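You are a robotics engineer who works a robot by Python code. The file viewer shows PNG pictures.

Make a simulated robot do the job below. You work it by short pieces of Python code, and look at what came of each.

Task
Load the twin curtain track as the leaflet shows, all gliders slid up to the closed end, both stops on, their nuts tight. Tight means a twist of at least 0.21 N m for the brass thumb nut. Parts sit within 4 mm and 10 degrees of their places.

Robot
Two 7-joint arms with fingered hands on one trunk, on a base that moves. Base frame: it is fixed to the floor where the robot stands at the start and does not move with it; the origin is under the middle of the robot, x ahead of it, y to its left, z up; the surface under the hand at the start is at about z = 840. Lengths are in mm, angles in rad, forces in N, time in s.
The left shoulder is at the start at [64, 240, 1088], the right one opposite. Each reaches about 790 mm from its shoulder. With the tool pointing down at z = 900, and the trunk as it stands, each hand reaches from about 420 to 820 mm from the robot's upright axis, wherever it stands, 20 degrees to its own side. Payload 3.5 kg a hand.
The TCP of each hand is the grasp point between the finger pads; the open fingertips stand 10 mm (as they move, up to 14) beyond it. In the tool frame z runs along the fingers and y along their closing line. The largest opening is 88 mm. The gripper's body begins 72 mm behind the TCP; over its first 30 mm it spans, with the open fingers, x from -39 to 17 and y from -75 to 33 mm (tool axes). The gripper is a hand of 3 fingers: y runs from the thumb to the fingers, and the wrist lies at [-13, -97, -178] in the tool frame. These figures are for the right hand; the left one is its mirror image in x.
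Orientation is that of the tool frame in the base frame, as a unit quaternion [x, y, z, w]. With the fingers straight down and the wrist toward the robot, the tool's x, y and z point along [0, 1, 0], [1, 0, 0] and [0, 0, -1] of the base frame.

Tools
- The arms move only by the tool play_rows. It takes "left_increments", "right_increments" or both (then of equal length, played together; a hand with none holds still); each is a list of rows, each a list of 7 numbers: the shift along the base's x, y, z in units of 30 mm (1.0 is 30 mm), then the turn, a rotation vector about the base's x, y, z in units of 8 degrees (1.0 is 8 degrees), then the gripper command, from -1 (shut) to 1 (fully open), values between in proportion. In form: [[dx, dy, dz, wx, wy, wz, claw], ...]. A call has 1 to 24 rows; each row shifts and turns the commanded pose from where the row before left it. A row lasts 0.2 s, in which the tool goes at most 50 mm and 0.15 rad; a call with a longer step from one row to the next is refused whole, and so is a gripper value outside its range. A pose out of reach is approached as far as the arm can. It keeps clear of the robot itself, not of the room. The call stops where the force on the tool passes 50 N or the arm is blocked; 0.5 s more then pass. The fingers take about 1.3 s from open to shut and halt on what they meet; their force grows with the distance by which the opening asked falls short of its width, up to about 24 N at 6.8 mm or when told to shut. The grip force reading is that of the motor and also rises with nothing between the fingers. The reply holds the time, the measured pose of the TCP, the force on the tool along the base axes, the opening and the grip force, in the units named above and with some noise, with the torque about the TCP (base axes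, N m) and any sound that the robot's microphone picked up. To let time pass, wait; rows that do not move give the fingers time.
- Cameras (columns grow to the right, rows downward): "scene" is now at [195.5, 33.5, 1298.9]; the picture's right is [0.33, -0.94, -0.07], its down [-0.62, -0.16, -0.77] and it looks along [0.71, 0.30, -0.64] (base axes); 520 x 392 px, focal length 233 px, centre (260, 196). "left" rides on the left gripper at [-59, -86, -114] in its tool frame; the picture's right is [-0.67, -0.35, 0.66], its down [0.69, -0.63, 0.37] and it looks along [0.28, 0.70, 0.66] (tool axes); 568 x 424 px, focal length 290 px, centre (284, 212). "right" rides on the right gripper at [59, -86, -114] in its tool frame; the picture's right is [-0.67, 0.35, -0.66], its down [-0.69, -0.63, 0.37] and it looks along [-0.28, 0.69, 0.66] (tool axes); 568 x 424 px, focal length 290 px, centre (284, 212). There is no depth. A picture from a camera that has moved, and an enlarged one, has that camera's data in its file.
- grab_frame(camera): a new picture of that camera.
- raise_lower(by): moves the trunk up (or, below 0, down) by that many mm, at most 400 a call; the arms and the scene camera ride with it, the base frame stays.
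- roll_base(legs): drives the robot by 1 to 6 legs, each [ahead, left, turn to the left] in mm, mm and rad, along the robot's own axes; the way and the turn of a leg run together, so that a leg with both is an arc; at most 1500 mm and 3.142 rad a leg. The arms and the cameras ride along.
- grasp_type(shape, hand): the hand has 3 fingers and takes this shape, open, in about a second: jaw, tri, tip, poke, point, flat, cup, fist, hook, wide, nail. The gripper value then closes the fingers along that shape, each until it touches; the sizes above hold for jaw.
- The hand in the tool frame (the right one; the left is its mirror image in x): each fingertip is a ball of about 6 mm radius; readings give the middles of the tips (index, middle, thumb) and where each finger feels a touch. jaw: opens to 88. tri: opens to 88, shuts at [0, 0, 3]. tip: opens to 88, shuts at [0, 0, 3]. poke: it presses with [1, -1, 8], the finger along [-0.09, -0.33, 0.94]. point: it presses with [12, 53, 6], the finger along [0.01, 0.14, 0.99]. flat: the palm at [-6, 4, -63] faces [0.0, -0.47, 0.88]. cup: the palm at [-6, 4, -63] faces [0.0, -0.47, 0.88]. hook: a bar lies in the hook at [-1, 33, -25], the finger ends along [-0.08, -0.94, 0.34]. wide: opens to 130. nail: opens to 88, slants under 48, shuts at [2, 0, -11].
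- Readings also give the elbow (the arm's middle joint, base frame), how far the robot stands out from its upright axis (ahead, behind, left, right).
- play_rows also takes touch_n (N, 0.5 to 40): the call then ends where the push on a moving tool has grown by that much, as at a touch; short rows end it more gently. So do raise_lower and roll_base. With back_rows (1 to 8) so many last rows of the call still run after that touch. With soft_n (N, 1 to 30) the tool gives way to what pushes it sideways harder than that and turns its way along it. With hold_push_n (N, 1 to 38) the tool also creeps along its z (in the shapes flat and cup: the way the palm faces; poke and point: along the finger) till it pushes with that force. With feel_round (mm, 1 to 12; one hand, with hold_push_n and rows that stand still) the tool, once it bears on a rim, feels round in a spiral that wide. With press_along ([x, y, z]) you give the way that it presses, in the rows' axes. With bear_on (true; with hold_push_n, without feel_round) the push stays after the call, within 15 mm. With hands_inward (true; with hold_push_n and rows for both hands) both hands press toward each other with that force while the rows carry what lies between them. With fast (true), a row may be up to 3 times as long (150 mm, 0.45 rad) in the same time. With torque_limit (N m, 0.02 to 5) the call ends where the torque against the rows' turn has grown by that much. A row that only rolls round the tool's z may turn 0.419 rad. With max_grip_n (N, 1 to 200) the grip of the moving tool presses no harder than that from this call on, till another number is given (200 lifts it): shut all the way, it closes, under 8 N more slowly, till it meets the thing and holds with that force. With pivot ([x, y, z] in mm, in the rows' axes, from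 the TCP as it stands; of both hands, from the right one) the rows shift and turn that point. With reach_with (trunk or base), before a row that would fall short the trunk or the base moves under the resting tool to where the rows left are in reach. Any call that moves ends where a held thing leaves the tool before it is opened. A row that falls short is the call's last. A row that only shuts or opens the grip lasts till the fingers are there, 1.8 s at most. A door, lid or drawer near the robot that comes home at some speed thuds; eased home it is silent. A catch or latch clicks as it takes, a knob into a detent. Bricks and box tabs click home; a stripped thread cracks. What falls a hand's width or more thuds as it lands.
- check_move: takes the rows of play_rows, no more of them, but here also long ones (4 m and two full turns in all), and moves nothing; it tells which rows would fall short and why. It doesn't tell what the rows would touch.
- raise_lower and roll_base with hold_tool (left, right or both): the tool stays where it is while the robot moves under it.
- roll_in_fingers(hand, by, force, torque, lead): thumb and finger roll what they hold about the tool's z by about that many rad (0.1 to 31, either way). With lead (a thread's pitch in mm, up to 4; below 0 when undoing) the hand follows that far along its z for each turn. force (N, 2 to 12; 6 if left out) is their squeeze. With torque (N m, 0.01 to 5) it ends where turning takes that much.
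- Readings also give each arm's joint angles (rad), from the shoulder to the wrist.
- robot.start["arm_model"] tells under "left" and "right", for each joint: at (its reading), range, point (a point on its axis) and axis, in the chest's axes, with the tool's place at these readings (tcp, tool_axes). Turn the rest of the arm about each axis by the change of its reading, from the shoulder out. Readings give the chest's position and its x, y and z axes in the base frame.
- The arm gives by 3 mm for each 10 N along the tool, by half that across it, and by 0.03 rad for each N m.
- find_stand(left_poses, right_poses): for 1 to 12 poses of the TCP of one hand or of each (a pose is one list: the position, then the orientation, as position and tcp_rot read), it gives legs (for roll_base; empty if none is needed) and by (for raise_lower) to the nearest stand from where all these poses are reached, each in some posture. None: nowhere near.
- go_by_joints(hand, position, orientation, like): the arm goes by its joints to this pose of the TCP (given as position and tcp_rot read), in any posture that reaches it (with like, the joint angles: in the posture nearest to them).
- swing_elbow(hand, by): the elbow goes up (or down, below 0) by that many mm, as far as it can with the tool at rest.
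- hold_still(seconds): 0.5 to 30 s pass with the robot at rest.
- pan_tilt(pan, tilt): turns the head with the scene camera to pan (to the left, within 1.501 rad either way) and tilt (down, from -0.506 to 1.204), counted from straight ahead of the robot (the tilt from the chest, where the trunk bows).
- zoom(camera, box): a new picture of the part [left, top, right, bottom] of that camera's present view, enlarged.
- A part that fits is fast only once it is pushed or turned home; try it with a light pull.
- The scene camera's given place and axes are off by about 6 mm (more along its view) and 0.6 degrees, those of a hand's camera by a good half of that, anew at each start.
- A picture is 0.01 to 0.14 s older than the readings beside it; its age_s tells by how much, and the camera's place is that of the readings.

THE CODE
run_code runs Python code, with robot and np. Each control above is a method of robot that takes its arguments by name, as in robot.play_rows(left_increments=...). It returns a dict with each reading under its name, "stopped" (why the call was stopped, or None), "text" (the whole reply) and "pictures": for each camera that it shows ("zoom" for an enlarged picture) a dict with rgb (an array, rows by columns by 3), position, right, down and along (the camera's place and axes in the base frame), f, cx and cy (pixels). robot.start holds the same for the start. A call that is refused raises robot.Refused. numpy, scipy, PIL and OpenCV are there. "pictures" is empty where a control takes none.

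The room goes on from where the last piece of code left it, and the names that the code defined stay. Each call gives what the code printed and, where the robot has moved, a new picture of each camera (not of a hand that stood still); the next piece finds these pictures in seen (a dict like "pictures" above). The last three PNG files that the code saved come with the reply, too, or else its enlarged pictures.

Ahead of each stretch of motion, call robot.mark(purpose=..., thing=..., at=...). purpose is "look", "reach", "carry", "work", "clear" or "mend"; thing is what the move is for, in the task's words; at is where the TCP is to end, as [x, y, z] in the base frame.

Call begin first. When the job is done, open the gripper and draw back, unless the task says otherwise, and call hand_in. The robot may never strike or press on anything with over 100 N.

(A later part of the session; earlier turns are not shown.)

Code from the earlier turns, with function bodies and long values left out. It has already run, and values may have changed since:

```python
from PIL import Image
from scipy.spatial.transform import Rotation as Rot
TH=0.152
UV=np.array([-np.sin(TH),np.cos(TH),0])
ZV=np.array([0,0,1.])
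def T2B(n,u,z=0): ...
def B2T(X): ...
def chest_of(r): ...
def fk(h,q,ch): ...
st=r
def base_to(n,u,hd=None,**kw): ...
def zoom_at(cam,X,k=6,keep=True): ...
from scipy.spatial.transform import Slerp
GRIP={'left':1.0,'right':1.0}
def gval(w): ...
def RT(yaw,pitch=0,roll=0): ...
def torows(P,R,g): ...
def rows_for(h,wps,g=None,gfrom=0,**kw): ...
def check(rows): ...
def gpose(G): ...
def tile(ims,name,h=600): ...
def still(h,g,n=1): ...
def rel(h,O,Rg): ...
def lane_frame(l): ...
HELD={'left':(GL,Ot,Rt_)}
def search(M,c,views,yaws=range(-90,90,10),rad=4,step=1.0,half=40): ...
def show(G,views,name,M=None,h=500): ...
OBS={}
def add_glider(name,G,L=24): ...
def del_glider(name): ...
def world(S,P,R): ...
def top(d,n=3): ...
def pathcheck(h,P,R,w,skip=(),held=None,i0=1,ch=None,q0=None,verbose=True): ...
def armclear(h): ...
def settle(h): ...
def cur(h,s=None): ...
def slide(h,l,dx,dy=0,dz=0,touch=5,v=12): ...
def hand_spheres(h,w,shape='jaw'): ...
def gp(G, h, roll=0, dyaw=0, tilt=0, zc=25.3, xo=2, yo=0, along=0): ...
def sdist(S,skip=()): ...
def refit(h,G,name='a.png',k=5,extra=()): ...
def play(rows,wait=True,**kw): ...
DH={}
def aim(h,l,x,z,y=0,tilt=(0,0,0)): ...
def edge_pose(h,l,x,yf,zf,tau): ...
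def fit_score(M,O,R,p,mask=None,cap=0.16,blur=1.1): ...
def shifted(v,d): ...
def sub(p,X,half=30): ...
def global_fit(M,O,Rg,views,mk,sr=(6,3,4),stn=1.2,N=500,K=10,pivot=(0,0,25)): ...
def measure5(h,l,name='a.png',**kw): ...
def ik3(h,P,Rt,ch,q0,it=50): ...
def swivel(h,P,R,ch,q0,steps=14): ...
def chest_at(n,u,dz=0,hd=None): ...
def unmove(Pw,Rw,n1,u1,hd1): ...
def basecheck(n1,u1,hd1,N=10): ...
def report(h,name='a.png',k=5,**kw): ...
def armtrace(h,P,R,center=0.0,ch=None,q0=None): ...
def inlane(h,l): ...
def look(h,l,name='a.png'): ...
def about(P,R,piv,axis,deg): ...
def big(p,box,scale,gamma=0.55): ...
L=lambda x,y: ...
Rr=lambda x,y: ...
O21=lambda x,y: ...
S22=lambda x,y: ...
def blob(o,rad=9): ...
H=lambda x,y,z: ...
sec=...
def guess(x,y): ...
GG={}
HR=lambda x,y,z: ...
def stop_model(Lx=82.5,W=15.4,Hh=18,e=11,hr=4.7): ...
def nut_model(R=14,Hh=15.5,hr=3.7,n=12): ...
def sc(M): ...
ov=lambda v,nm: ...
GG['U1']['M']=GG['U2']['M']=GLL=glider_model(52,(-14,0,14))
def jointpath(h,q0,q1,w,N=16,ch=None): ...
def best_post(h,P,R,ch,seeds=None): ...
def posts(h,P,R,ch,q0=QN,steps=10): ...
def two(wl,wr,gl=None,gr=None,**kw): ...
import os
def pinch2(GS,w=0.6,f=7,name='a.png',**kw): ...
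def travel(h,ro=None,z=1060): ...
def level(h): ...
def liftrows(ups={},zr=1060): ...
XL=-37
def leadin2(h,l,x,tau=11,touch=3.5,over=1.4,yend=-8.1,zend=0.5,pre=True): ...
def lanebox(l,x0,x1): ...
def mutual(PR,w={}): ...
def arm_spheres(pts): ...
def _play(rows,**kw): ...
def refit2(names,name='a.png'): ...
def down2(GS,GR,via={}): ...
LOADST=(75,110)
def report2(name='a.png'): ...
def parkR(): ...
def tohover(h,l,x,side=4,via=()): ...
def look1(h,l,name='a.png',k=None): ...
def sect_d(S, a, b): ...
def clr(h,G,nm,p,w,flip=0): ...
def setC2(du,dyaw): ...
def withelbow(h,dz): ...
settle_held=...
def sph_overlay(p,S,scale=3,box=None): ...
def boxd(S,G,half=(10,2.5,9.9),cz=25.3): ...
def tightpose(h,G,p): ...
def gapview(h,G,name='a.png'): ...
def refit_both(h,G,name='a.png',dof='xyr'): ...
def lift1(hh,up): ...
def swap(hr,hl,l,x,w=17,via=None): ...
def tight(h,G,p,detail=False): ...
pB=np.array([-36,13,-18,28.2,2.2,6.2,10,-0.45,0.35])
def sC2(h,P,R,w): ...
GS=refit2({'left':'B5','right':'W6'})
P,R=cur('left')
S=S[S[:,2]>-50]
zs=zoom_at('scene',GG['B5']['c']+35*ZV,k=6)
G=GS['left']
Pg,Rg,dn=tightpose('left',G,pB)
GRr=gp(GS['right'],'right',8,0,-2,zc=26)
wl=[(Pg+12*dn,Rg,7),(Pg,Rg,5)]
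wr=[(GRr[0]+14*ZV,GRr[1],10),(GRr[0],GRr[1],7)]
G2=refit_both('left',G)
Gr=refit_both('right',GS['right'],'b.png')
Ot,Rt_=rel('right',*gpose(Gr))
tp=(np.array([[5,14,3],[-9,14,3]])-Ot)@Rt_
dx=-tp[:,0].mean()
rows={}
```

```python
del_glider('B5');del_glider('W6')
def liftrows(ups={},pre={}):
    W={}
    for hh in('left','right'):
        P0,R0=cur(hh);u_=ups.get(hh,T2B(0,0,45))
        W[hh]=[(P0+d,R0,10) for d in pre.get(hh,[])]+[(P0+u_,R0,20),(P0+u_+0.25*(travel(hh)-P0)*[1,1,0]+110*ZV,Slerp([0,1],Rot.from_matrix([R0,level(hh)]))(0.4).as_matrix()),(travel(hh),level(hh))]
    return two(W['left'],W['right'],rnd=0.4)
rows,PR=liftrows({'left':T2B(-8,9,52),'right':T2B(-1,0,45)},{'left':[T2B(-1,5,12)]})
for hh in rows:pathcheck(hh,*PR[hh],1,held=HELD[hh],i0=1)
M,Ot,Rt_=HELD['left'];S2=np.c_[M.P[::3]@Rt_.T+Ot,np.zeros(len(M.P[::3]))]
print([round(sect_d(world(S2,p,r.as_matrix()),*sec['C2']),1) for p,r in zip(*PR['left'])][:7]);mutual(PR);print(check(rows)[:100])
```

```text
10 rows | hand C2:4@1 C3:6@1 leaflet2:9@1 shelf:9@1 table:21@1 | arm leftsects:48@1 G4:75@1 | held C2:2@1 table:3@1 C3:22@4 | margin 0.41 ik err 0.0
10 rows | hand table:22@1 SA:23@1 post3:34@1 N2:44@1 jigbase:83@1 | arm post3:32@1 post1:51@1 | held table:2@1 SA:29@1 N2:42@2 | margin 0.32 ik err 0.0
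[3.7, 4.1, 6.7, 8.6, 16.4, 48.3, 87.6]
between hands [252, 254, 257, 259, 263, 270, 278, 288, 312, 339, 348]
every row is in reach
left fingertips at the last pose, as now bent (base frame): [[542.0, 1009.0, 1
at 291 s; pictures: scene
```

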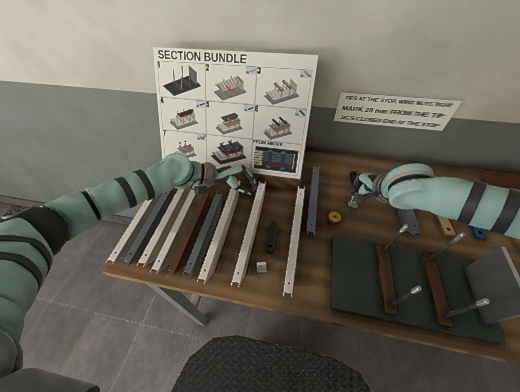

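```python
robot.mark(purpose='carry',thing='white glider and brown glider',at=[float(x) for x in T2B(504,-150,882)])
r=play(rows);report2();basecheck(*LOADST,TH);print(st['stands out'])
```

```text
left T [ 681.98  923.38 1058.8 ] yaw/pitch/roll [ -3.52  -6.98 -37.37] w 1.6 gf 7.2 F [-0.06 -0.4   1.1 ] q [ 1.59  1.57 -1.63  2.13  1.29 -0.34  1.45] elb [ 371.93 1231.99 1271.2 ]
right T [ 672.74  540.77 1060.8 ] yaw/pitch/roll [ 8.35 -3.55  7.76] w 2.0 gf 4.8 F [-0.46  0.27 -0.4 ] q [ 1.5   1.43 -1.27  2.21  1.46 -1.18  1.54] elb [ 417.58  244.79 1257.5 ]
  off aim [-0.56  0.98 -0.55]
  off aim [0.76 0.51 1.36]
scores [68, 68, 67, 67, 67, 59, 58]
tips in part frame [[5.8, 6.5, 30.2], [-5.2, 6.2, 21.6], [0.3, -5.4, 25.5]] normal in tool [0.07 0.99 0.08]
scores [112, 112, 111, 111, 111, 111, 111]
tips in part frame [[-8.0, 7.4, 26.9], [7.4, 8.6, 26.6], [-0.2, -4.0, 26.8]] normal in tool [-0.09  0.99  0.08]
left during base move: post3:52 post1:52 jigplate:69 post0:102
right during base move: post1:59 sidewall:66 jigplate:73 post3:73
[534.0, 259.0, 576.0, 552.0]
at 294 s; pictures: scene, right, left, a.png
```

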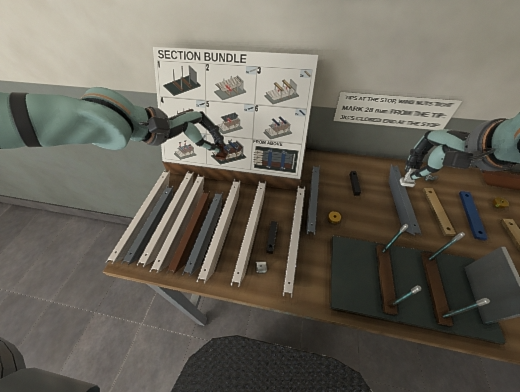

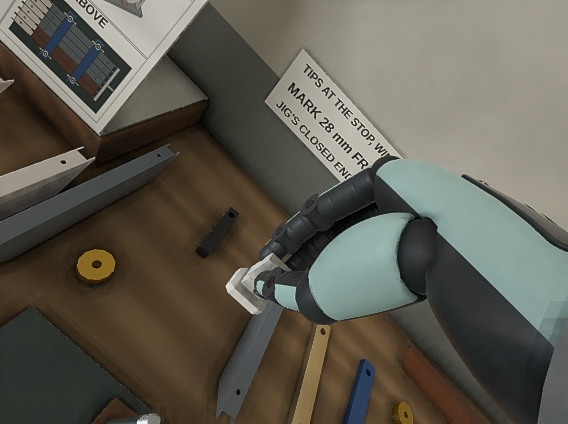

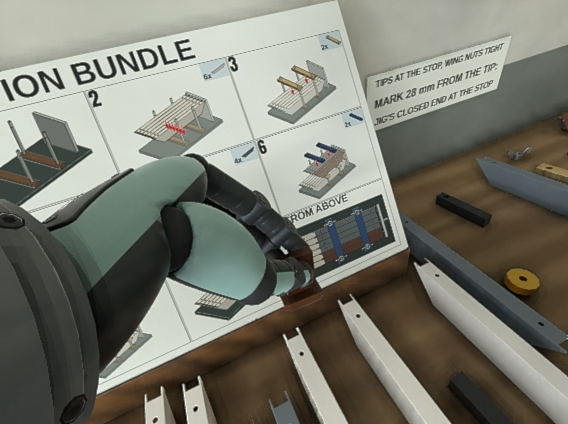

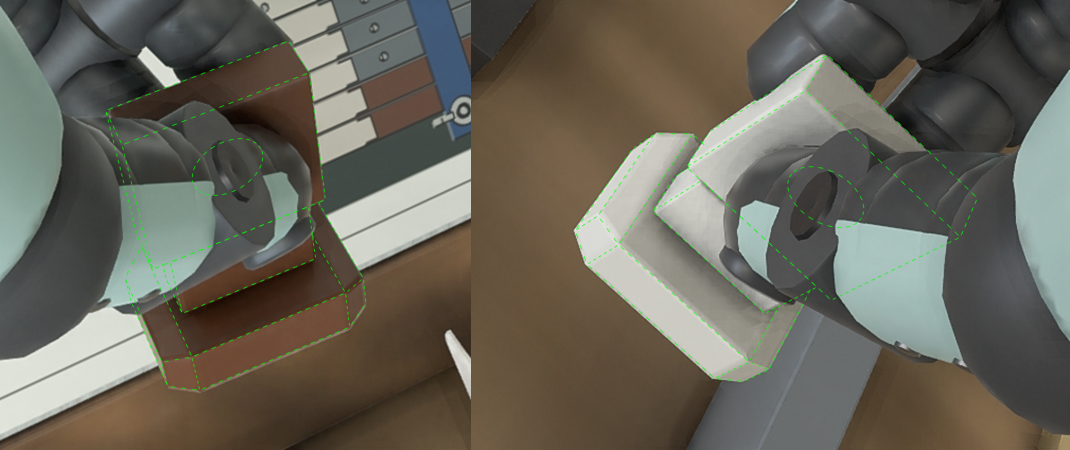

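```python
r=base_to(*LOADST);settle('left');settle('right')
c0=T2B(516,-296,841);zs=zoom_at('scene',c0+15*ZV,k=6);zr=zoom_at('right',c0+15*ZV,k=4)
GG['R'],vv=search(GLL,c0,[zs],yaws=range(10,80,10),rad=9,step=1.5,half=45);print(B2T(GG['R']['c']),GG['R']['yaw']);show(GG['R'],vv,'a.png',h=400)
add_glider('R',GG['R'],52)
h='right';l='F';XS=-44
rows,P,R=tohover(h,l,XS,side=0)
Pe,Re=aim(h,l,XS,0);print('seated',top(sdist(world(hand_spheres(h,1),Pe,Re)),4))
```

```text
base [ 70.39 106.17] 0.15 out [533.0, 242.0, 575.0, 553.0]
fit n 536 inliers 268 med 0.2
[ 520.72 -290.01  841.  ] 28.853279332379184
7 rows | hand gF2:14@7 studF:18@7 trackF:23@7 studB:36@7 gB:38@7 | arm sidewall:44@4 studF:163@7 | held trackF:4@7 gF2:12@6 studF:16@6 | margin 0.28 ik err 0.0
every row is in reach
right fingertips at the last pose, as now bent (base frame): [[532.0, -65.0, 896.0], [534.0, -79.0, 894.0], [520.0, -73.0, 897.0]]
seated trackF:8 gF2:12 studF:16 table:33
at 298 s; pictures: scene, right, left, a.png
```

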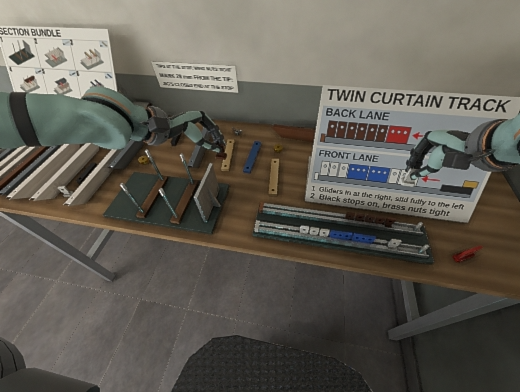

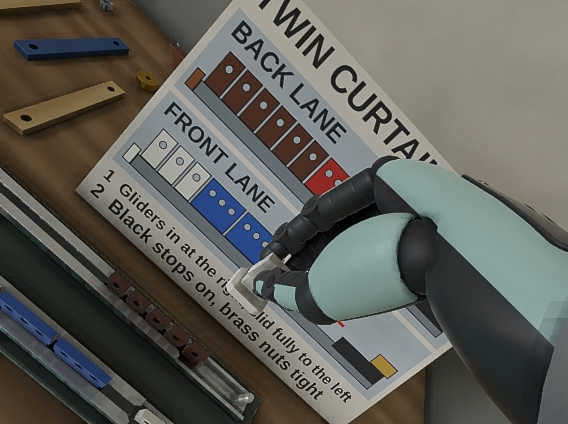

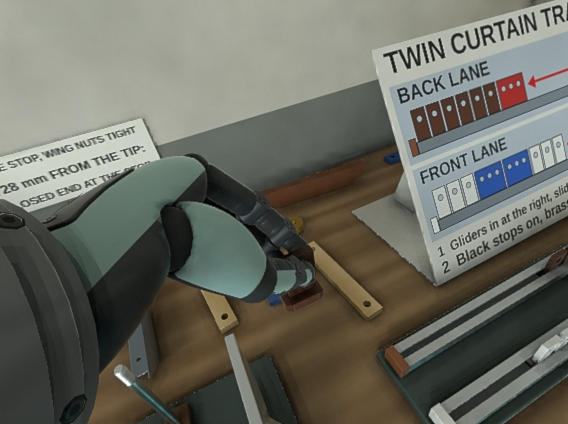

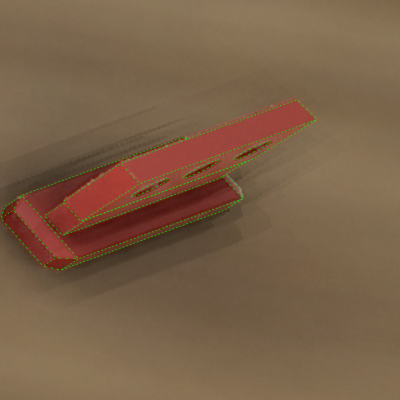

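```python
robot.mark(purpose='carry',thing='white glider',at=[float(x) for x in Pe])
r=play({h:rows});armclear(h)
measure5(h,l)
```

```text
right T [ 509.69 -149.8   899.1 ] yaw/pitch/roll [5.   5.05 6.25] w 2.5 gf 4.6 F [0.05 0.3  0.3 ] q [ 1.12  1.44 -1.38  2.17  1.09 -0.97  1.52] elb [ 271.77 -401.28 1196.6 ]
  off aim [ 0.53 -0.25 -1.63]
arm sidewall:45 studF:164 gF2:170 | hand gF2:14 studF:17 trackF:22 studB:34
scores [214, 214, 213, 213, 213, 213, 213]
track seen [ 0.02  1.18 -0.32] [ 0.   -0.03  0.  ] | part in lane [-43.35   0.33  16.27] [ 9.33  0.38 -2.45]
at 300 s; pictures: scene, right, a.png
```

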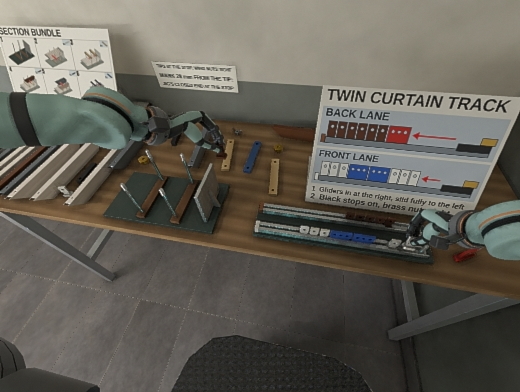

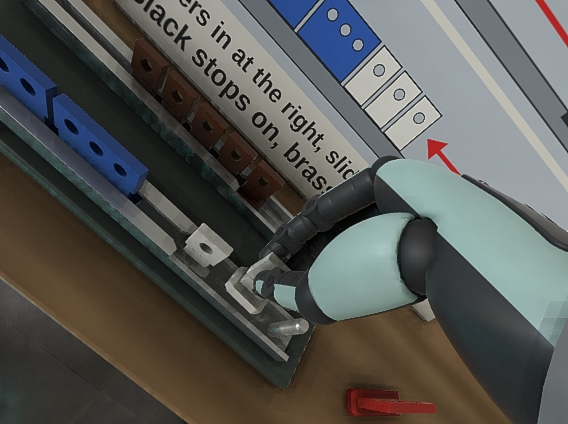

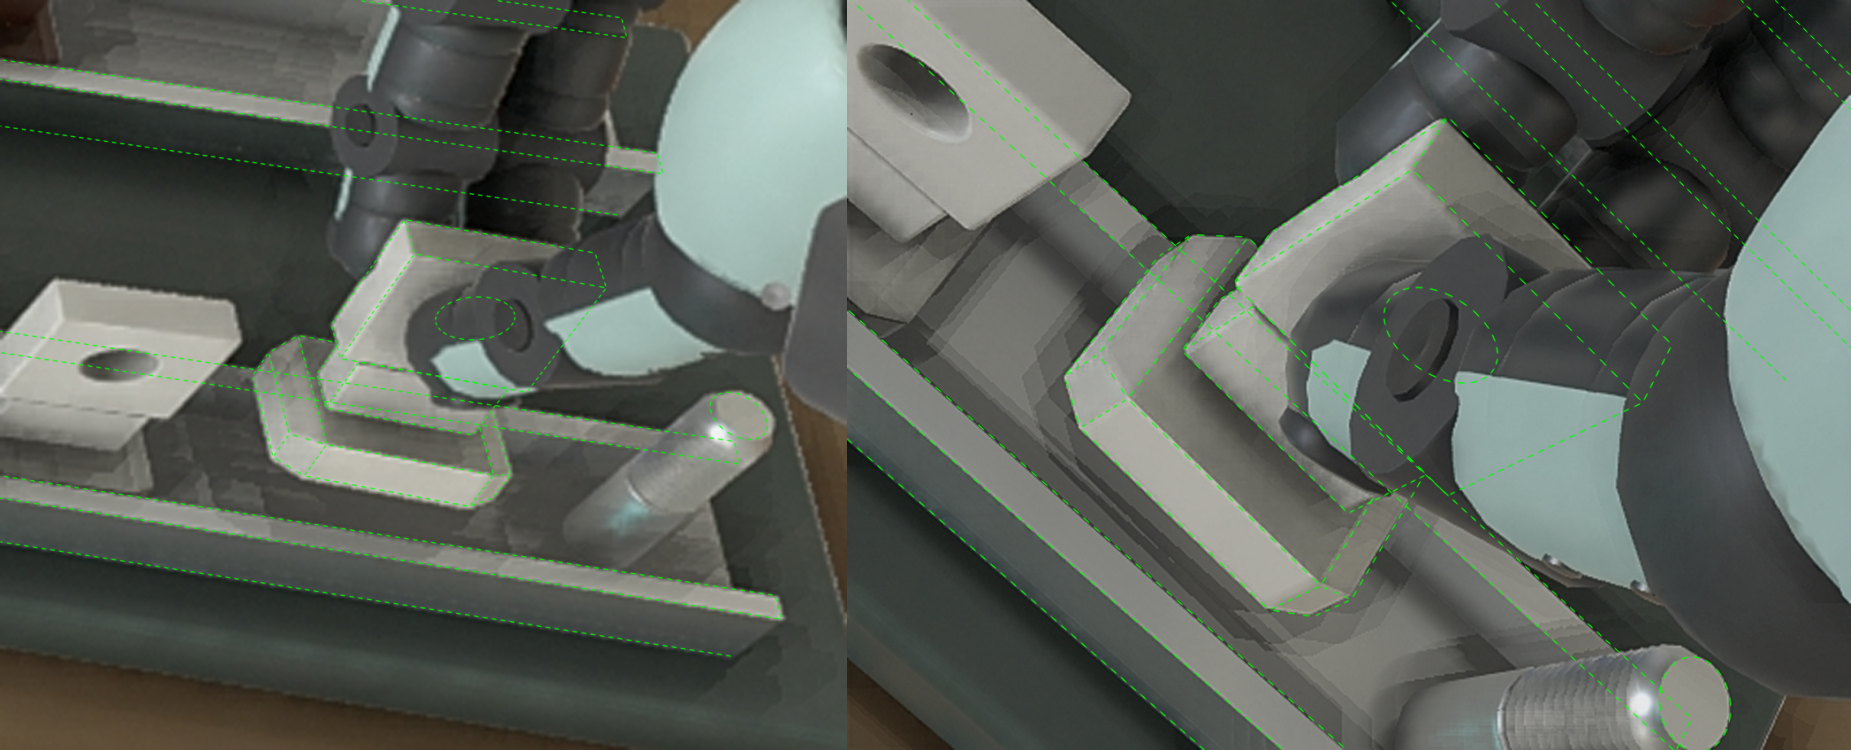

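```python
r=leadin2(h,l,XS);look1(h,l)
```

```text
right T [ 506.21 -151.39  884.8 ] yaw/pitch/roll [ 7.63 -4.2   5.3 ] w 0.6 gf 7.3 F [-0.46 -0.33  1.5 ] q [ 0.99  1.47 -1.36  2.24  0.7  -0.9   1.68] elb [ 256.01 -405.13 1180.3 ]
  off aim [-0.33  0.42  2.55]
mean F in lane [-0.28  0.54  1.91]
in lane (array([-43.61,   0.19,   3.05]), array([-0.07,  0.08,  0.05])) F [-0.46 -0.33  1.5 ] gf 7.3
at 303 s; pictures: scene, right, a.png
```

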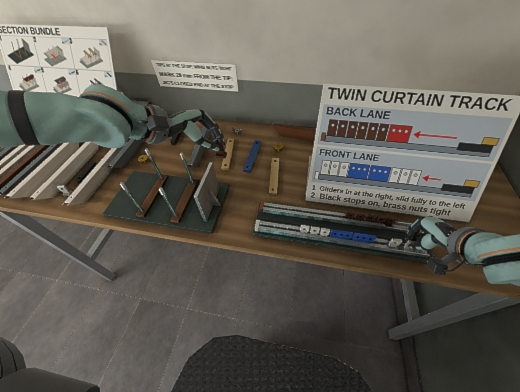

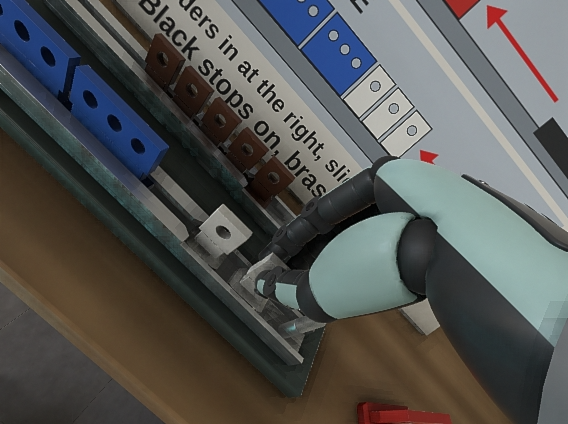

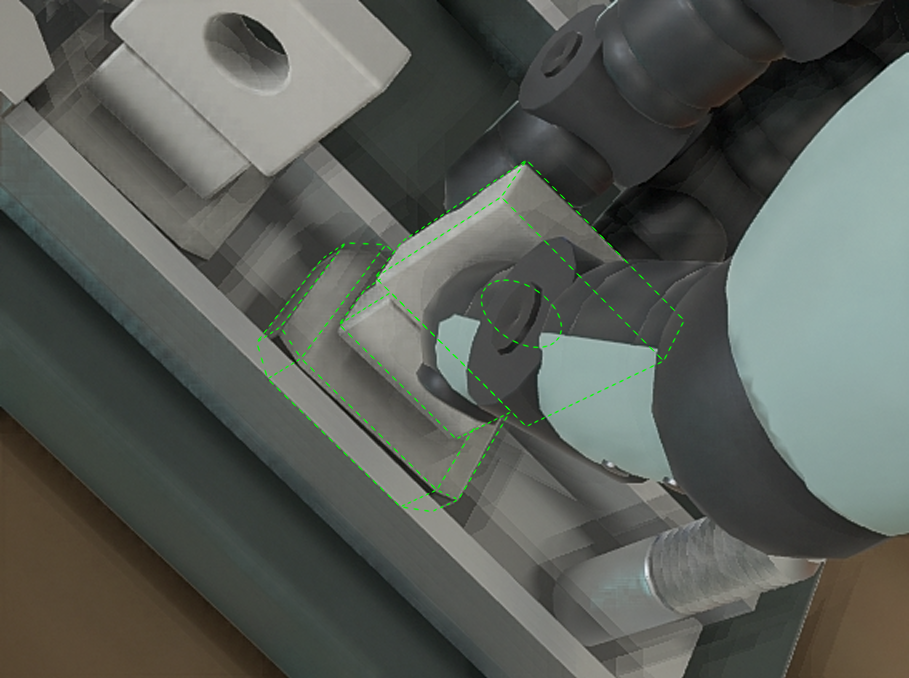

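```python
robot.mark(purpose='work',thing='white glider',at=[float(x) for x in cur(h)[0]+34*UV])
r=slide(h,l,34,dy=0.2,dz=0.3,touch=4);look1(h,l)
OBS.pop('gF2');lanebox('F',-20,212)
P0,R0=cur('right');GRr=gp(GG['R'],'right',12,0,-3,zc=25.8)
hl='left';DH[hl]=np.zeros(3);XS=-43;Ph,Rh=edge_pose(hl,'B',XS,-6.6,14.5,10)
wr=[(P0+32*ZV,R0,16),(P0+T2B(5,-70,55),RT(18,-3,9),40),(GRr[0]+T2B(-1,0,32),GRr[1],30)]
wl=[(Ph+T2B(-3,14,55),Rh,44),(Ph,Rh,16)]
rows,PR=two(wl,wr,gr=gval(17),rnd=0.5)
rows={'right':still('right',gval(17))+rows['right'],hl:still(hl,GRIP[hl])+rows[hl]}
pathcheck('right',*PR['right'],17,i0=3);pathcheck(hl,*PR[hl],1,held=HELD[hl]);mutual(PR);print(check(rows)[:100])
print('seated:',check({hl:rows_for(hl,wl+[aim(hl,'B',XS,0)])[0]})[:300])
```

```text
right T [ 504.38 -117.12  884.4 ] yaw/pitch/roll [ 7.54 -4.2   5.3 ] w 0.6 gf 6.8 F [-0.62 -0.11  1.3 ] q [ 1.01  1.37 -1.35  2.27  0.73 -1.04  1.75] elb [ 274.28 -396.81 1165.4 ]
  off aim [0.33 0.32 0.1 ]
in lane (array([-9.33,  0.07,  3.45]), array([-0.04,  0.15,  0.08])) F [-0.62 -0.11  1.3 ] gf 6.8
15 rows | hand gF:6@3 R:19@15 trackF:26@3 gB:30@3 studF:37@7 | arm sidewall:20@15 gF:165@3 | held  | margin 0.22 ik err 0.0
15 rows | hand gB:13@15 trackB:19@15 studB:21@15 table:44@15 gF:45@15 | arm gF:105@15 jigplate:121@10 | held trackB:4@15 gB:6@13 studB:17@15 | margin 0.37 ik err 0.0
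between hands [386, 366, 326, 288, 249, 218, 195, 172, 147, 120, 93, 74, 82, 93, 105, 110]
every row is in reach
left fingertips at the last pose, as now bent (base frame): [[591.0, -68.0, 89
seated: every row is in reach
left fingertips at the last pose, as now bent (base frame): [[587.0, -69.0, 884.0], [586.0, -57.0, 875.0], [574.0, -65.0, 880.0]]
at 304 s; pictures: scene, right, a.png
```

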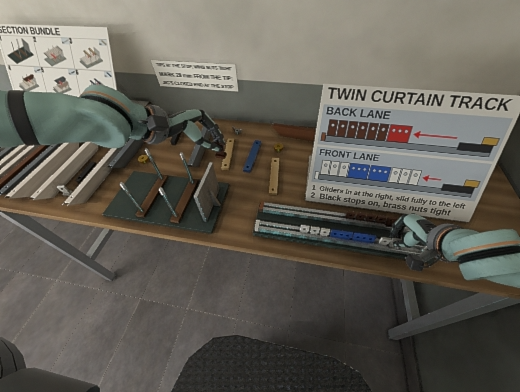

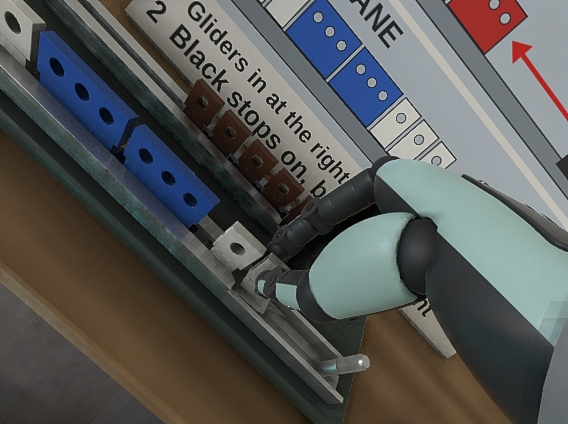

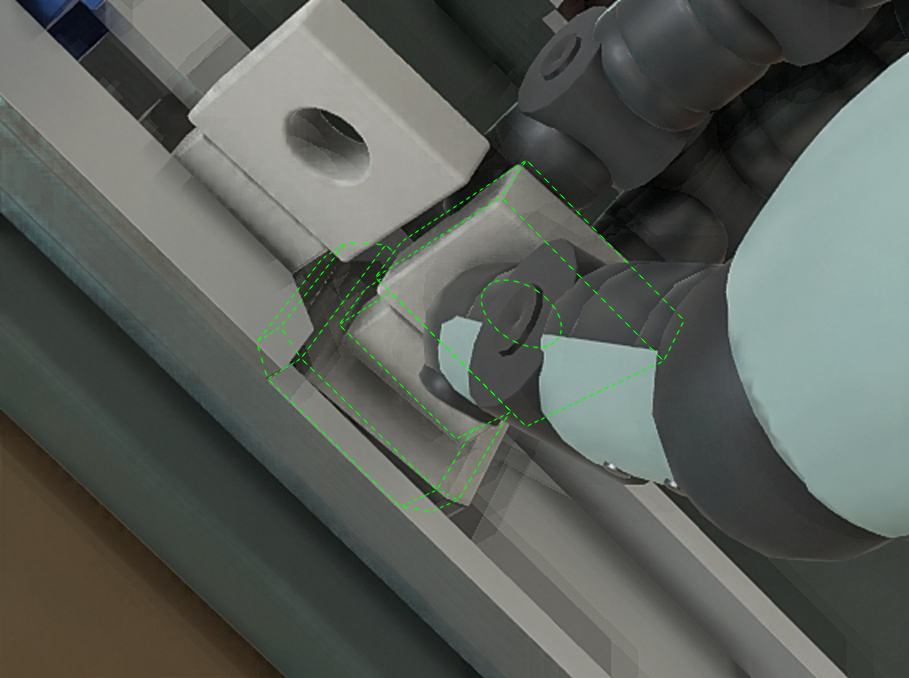

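```python
for ro,dy in[(12,0),(4,-5),(0,-8),(-6,-8)]:
    GRr=gp(GG['R'],'right',ro,dy,-3,zc=25.8)
    wr=[(P0+32*ZV,R0,16),(P0+T2B(5,-70,55),RT(14,-3,ro/2+2),40),(GRr[0]+T2B(-1,0,32),GRr[1],30)]
    rr,P,R=rows_for('right',wr+[GRr]);print(ro,dy);q=pathcheck('right',P,R,17,i0=3);print([B2T(p).round() for p in fk('right',q,chest_of(st))[2][3:6]])
```

```text
12 0
10 rows | hand R:5@10 R_foot:13@10 gF:15@3 table:19@10 studF:36@5 | arm sidewall:22@9 R:148@10 | held  | margin 0.22 ik err 0.0
[array([ 210., -423., 1187.]), array([ 293., -429., 1139.]), array([ 452., -383., 1036.])]
4 -5
10 rows | hand R:5@10 R_foot:13@10 gF:15@3 table:18@10 studF:36@5 | arm sidewall:24@9 R:151@10 | held  | margin 0.22 ik err 0.0
[array([ 214., -421., 1213.]), array([ 292., -417., 1158.]), array([ 434., -354., 1041.])]
0 -8
10 rows | hand R:4@10 R_foot:13@10 gF:15@3 table:18@10 studF:36@5 | arm sidewall:23@9 R:152@10 | held  | margin 0.22 ik err 0.0
[array([ 212., -421., 1215.]), array([ 289., -412., 1159.]), array([ 426., -337., 1042.])]
-6 -8
10 rows | hand R:4@10 R_foot:12@10 gF:15@3 table:18@10 studF:36@5 | arm sidewall:23@9 R:150@10 | held  | margin 0.22 ik err 0.0
[array([ 210., -422., 1211.]), array([ 287., -406., 1155.]), array([ 419., -320., 1042.])]
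at 304 s; pictures: none, as the robot has not moved
```

```python
GRr=gp(GG['R'],'right',5,-4,-3,zc=25.8)
wr=[(P0+32*ZV,R0,16),(P0+T2B(5,-70,55),RT(14,-3,5),40),(GRr[0]+T2B(-1,0,32),GRr[1],30)]
wl=[(Ph+T2B(-3,8,58),Rh,44),(Ph,Rh,16)]
rows,PR=two(wl,wr,gr=gval(17),rnd=0.5)
rows={'right':still('right',gval(17))+rows['right'],hl:still(hl,GRIP[hl])+rows[hl]}
pathcheck(hl,*PR[hl],1,held=HELD[hl]);mutual(PR)
robot.mark(purpose='carry',thing='brown glider',at=[float(x) for x in aim(hl,'B',XS,0)[0]])
r=play(rows);HELD['right']=None;armclear('right');armclear('left')
h='left';l='B';Gr=refit('right',GG['R'],'b.png',k=3.2);os.remove('b.png')
measure5(h,l)
```

```text
15 rows | hand gB:13@15 trackB:19@15 studB:21@15 table:44@15 gF:45@15 | arm gF:105@15 jigplate:123@10 | held trackB:4@15 gB:8@13 studB:17@15 | margin 0.37 ik err 0.0
between hands [386, 366, 325, 286, 246, 214, 189, 166, 141, 113, 85, 66, 76, 89, 103, 110]
right T [ 520.46 -288.23  899.7 ] yaw/pitch/roll [24.64 -3.14  4.81] w 16.5 gf 0.2 F [-0.5  -0.63  0.5 ] q [ 1.05  1.7  -1.48  1.87  2.01 -0.33 -0.2 ] elb [ 202.35 -417.96 1233.7 ]
left T [ 567.46 -151.77  897.7 ] yaw/pitch/roll [ -0.16   3.59 -37.48] w 2.8 gf 6.4 F [-0.2  -0.68 -0.1 ] q [ 1.5   0.   -1.5   1.09  0.89 -0.88  2.31] elb [ 405.73  235.48 1117.2 ]
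  off aim [ 0.61 -1.37 -2.09]
  off aim [-0.3  -0.63 -2.33]
arm sidewall:20 R:181 table:188 | hand R:17 R_foot:42 table:48 trackF:81
arm gF:108 gB:128 trackF:131 | hand gB:13 trackB:17 studB:20 table:42
refit [163, 163, 162, 162, 29] [ 519.92 -291.08  841.  ] 29.3 moved [-0.8  -1.07  0.  ]
scores [111, 111, 111, 111, 111, 111, 111]
track seen [-0.4  -0.18 -0.38] [ 0.   -0.08  0.  ] | part in lane [-43.75   2.39  14.97] [9.32 0.74 0.33]
at 310 s; pictures: scene, right, left, a.png
```

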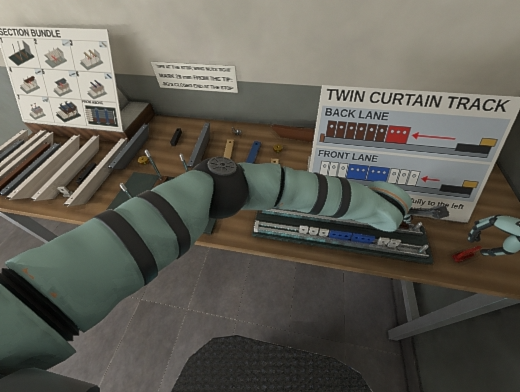

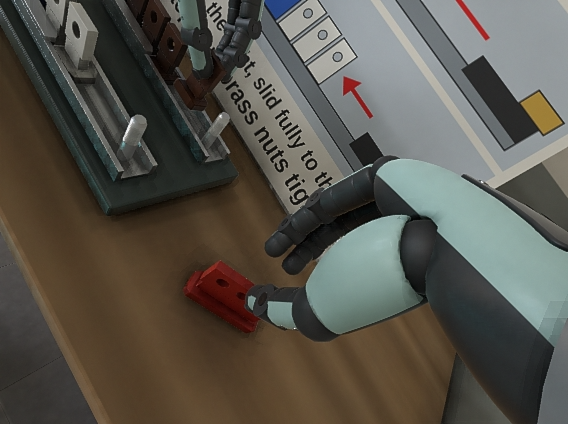

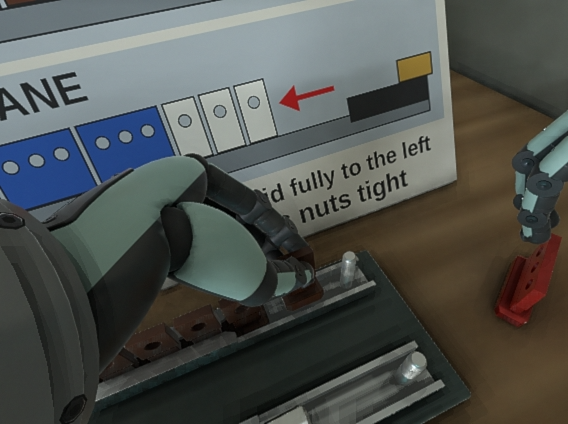

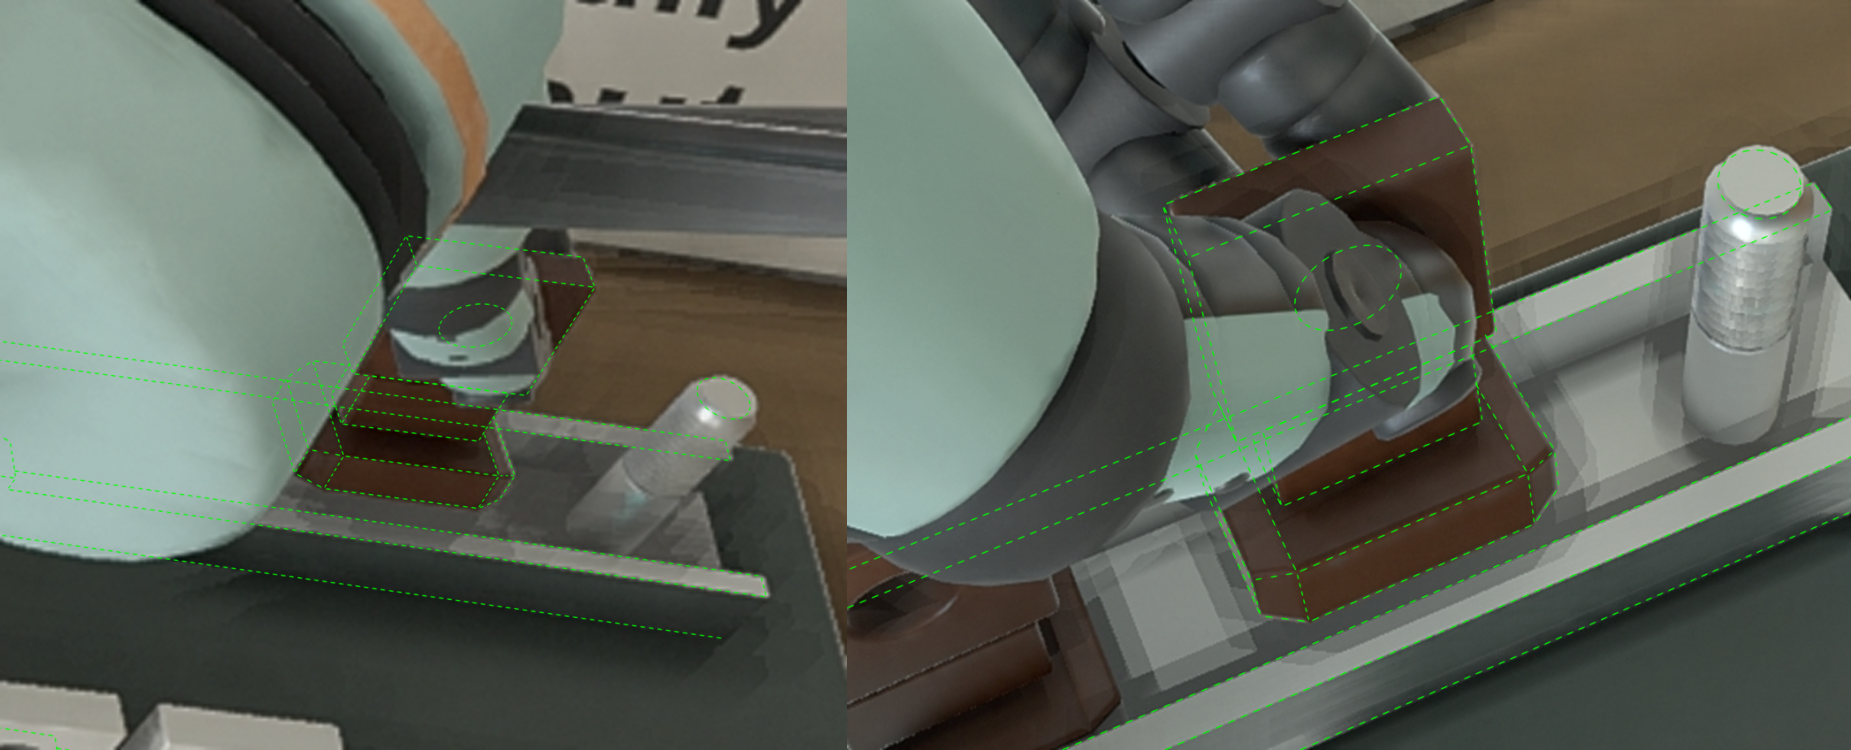

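```python
r=leadin2(h,l,XS);look1(h,l)
zr=zoom_at('right',aim(h,l,XS,0)[0]-10*ZV,k=4);tile([np.array(Image.open('a.png')),big(zr,[0,0,568,424],2,0.7)],'a.png',600)
```

```text
left T [ 565.45 -151.67  884.4 ] yaw/pitch/roll [ -0.57  -6.05 -36.32] w 2.9 gf 6.9 F [0.45 0.94 1.5 ] q [ 1.45 -0.02 -1.55  1.13  0.62 -0.94  2.46] elb [ 401.08  230.83 1100.1 ]
  off aim [0.48 1.26 2.27]
mean F in lane [-0.13  0.32  0.96]
in lane (array([-41.67,  -0.68,   2.77]), array([-0.19, -0.14, -0.12])) F [0.45 0.94 1.5 ] gf 6.9
at 312 s; pictures: scene, left, a.png
```

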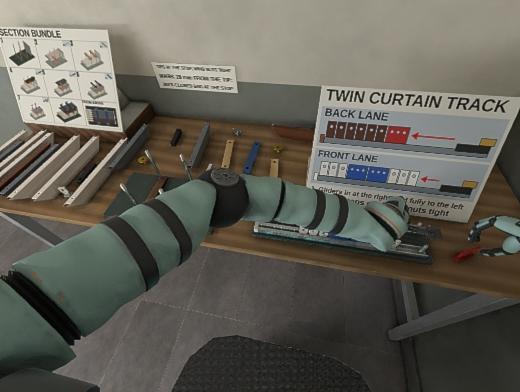

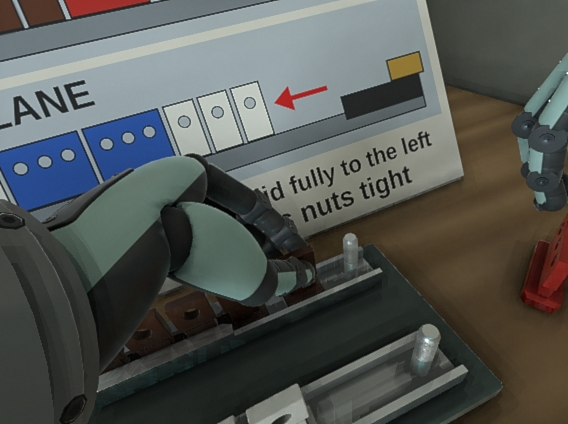

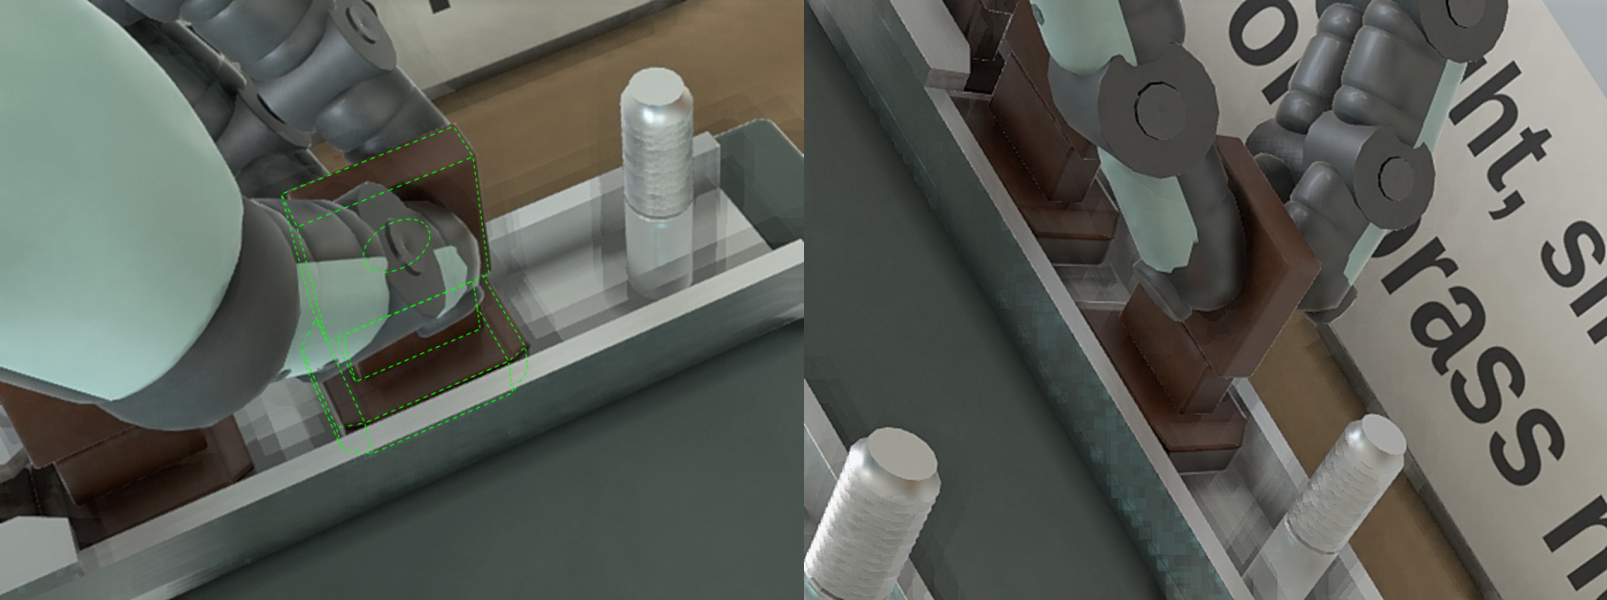

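```python
P0,R0=cur('left');Ol,Rl=lane_frame('B')
wl=[(P0+Rl@np.array([4,0.1,0]),R0,6),(P0+Rl@np.array([55,0.1,0]),R0,11)]
GRr=gp(Gr,'right',5,-3,-3,zc=25.8);wr=[(GRr[0]+14*ZV,GRr[1],10),(GRr[0],GRr[1],7)]
rows,PR=two(wl,wr,rnd=0);pathcheck('right',*PR['right'],17)
robot.mark(purpose='work',thing='brown glider',at=[float(x) for x in wl[-1][0]])
r=play(rows,touch_n=4);look1(h,l)
Ot,Rt_=rel('right',*gpose(Gr));print('right tips',((np.array(st['right_fingertips'])-Ot)@Rt_).round(1).tolist())
```

```text
7 rows | hand R:6@5 R_foot:13@7 table:18@7 leaflet:71@7 trackB:71@7 | arm sidewall:20@7 R:151@7 | held  | margin 0.66 ik err 0.0
left T [564.38 -94.65 885.1 ] yaw/pitch/roll [ -0.62  -5.89 -36.46] w 0.8 gf 7.2 F [-0.15 -0.99  1.8 ] q [ 1.41  0.18 -1.55  1.39  0.58 -1.01  2.51] elb [ 414.89  295.28 1101.4 ]
right T [ 519.75 -288.22  871.6 ] yaw/pitch/roll [26.43 -3.    5.43] w 16.5 gf 0.0 F [-0.15  0.33 -0.2 ] q [ 0.95  1.64 -1.43  1.8   2.12 -0.3  -0.38] elb [ 214.35 -420.2  1211.5 ]
  off aim [-2.11 -0.12 -0.77]
  off aim [-0.09  1.06  0.21]
in lane (array([13.23,  1.55,  2.  ]), array([-0.15, -0.16, -0.17])) F [-0.15 -0.99  1.8 ] gf 7.2
right tips [[-7.5, 16.7, 25.9], [7.2, 15.0, 25.9], [-3.3, -13.9, 25.7]]
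at 315 s; pictures: scene, right, left, a.png
```

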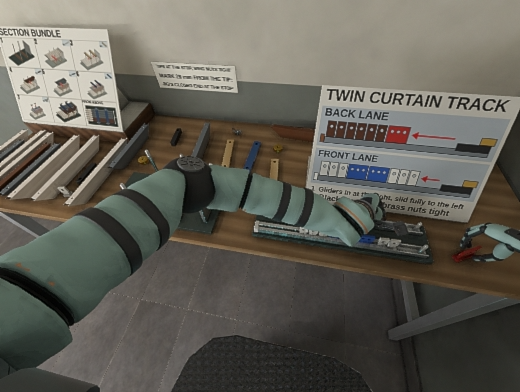

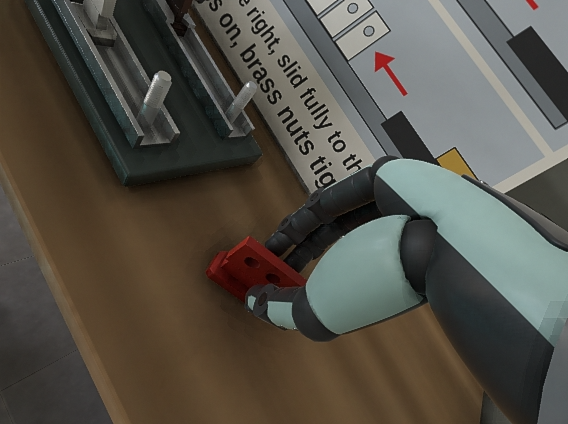

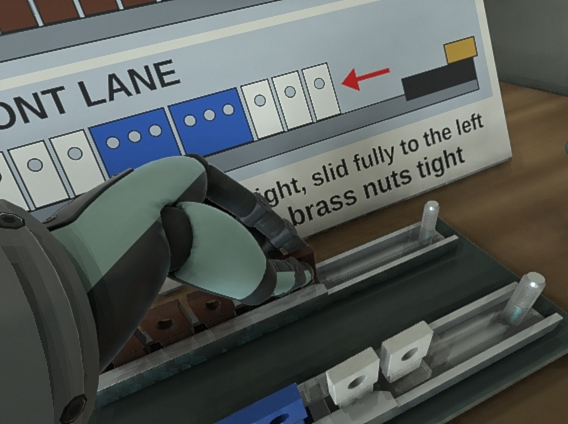

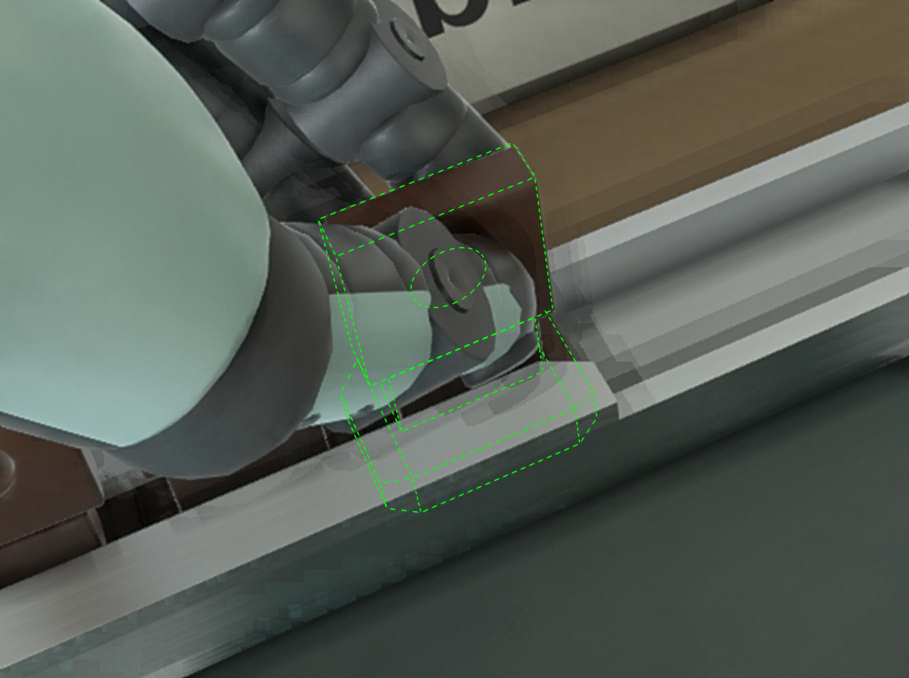

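```python
pre=rel('right',*gpose(Gr))
robot.mark(purpose='reach',thing='red glider',at=[float(x) for x in GRr[0]])
r=play({'left':still('left',gval(16)),'right':still('right',gval(0.6))},max_grip_n=7);HELD['left']=None
settle_held('right',Gr,pre);del_glider('R');lanebox('B',2,146)
h='right';l='B';DH[h]=np.zeros(3);Ph,Rh=edge_pose(h,l,XL,-6.6,14.5,10)
Pl,Rl0=cur('left');Pr,Rr0=cur('right')
wl=[(Pl+32*ZV,Rl0,16),(T2B(560,20,1000),RT(5,-4,-30),45),(travel('left',z=1075),RT(13,-3,-20))]
wr=[(Pr+60*ZV,Rr0,16),(Ph+T2B(-10,-45,62),RT(8,0,5),25),(Ph+T2B(0,-3,40),Rh,20),(Ph,Rh,14)]
rows,PR=two(wl,wr,rnd=0.5)
pathcheck('left',*PR['left'],16,i0=3);pathcheck('right',*PR['right'],1,held=HELD['right'],i0=2);mutual(PR);print(check(rows)[:100])
```

```text
left T [564.49 -94.56 884.6 ] yaw/pitch/roll [ -0.62  -5.89 -36.46] w 15.6 gf 0.1 F [-0.69  0.11 -0.5 ] q [ 1.41  0.18 -1.55  1.38  0.58 -1.    2.51] elb [ 414.89  295.28 1101.4 ]
right T [ 519.65 -288.21  871.5 ] yaw/pitch/roll [26.43 -3.    5.43] w 0.0 gf 4.6 F [-0.15  0.33  0.2 ] q [ 0.95  1.64 -1.43  1.8   2.12 -0.3  -0.38] elb [ 214.35 -420.2  1211.5 ]
  off aim [ 0.23  0.01 -0.56]
  off aim [ 0.18  0.2  -0.05]
scores [125, 125, 124, 124, 123, 112, 98]
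tips in part frame [[-5.0, 7.1, 26.2], [10.2, 8.8, 25.8], [-2.4, -5.2, 25.5]] normal in tool [0.15 0.99 0.07]
15 rows | hand gB:13@3 trackB:33@3 gF:37@3 trackF:46@3 leaflet:52@3 | arm post0:91@6 jigplate:91@5 | held  | margin 0.3 ik err 0.0
15 rows | hand studB:22@15 trackB:24@15 gB:31@15 table:34@2 leaflet:47@15 | arm sidewall:21@4 gF:153@15 | held trackB:4@15 studB:8@14 gB:13@15 | margin 0.48 ik err 0.0
between hands [161, 161, 162, 168, 193, 209, 214, 210, 211, 213, 216, 224, 247, 283, 320, 338]
every row is in reach
left fingertips at the last pose, as now bent (base frame): [[525.0, 378.0, 10
at 316 s; pictures: scene, right, left, a.png
```

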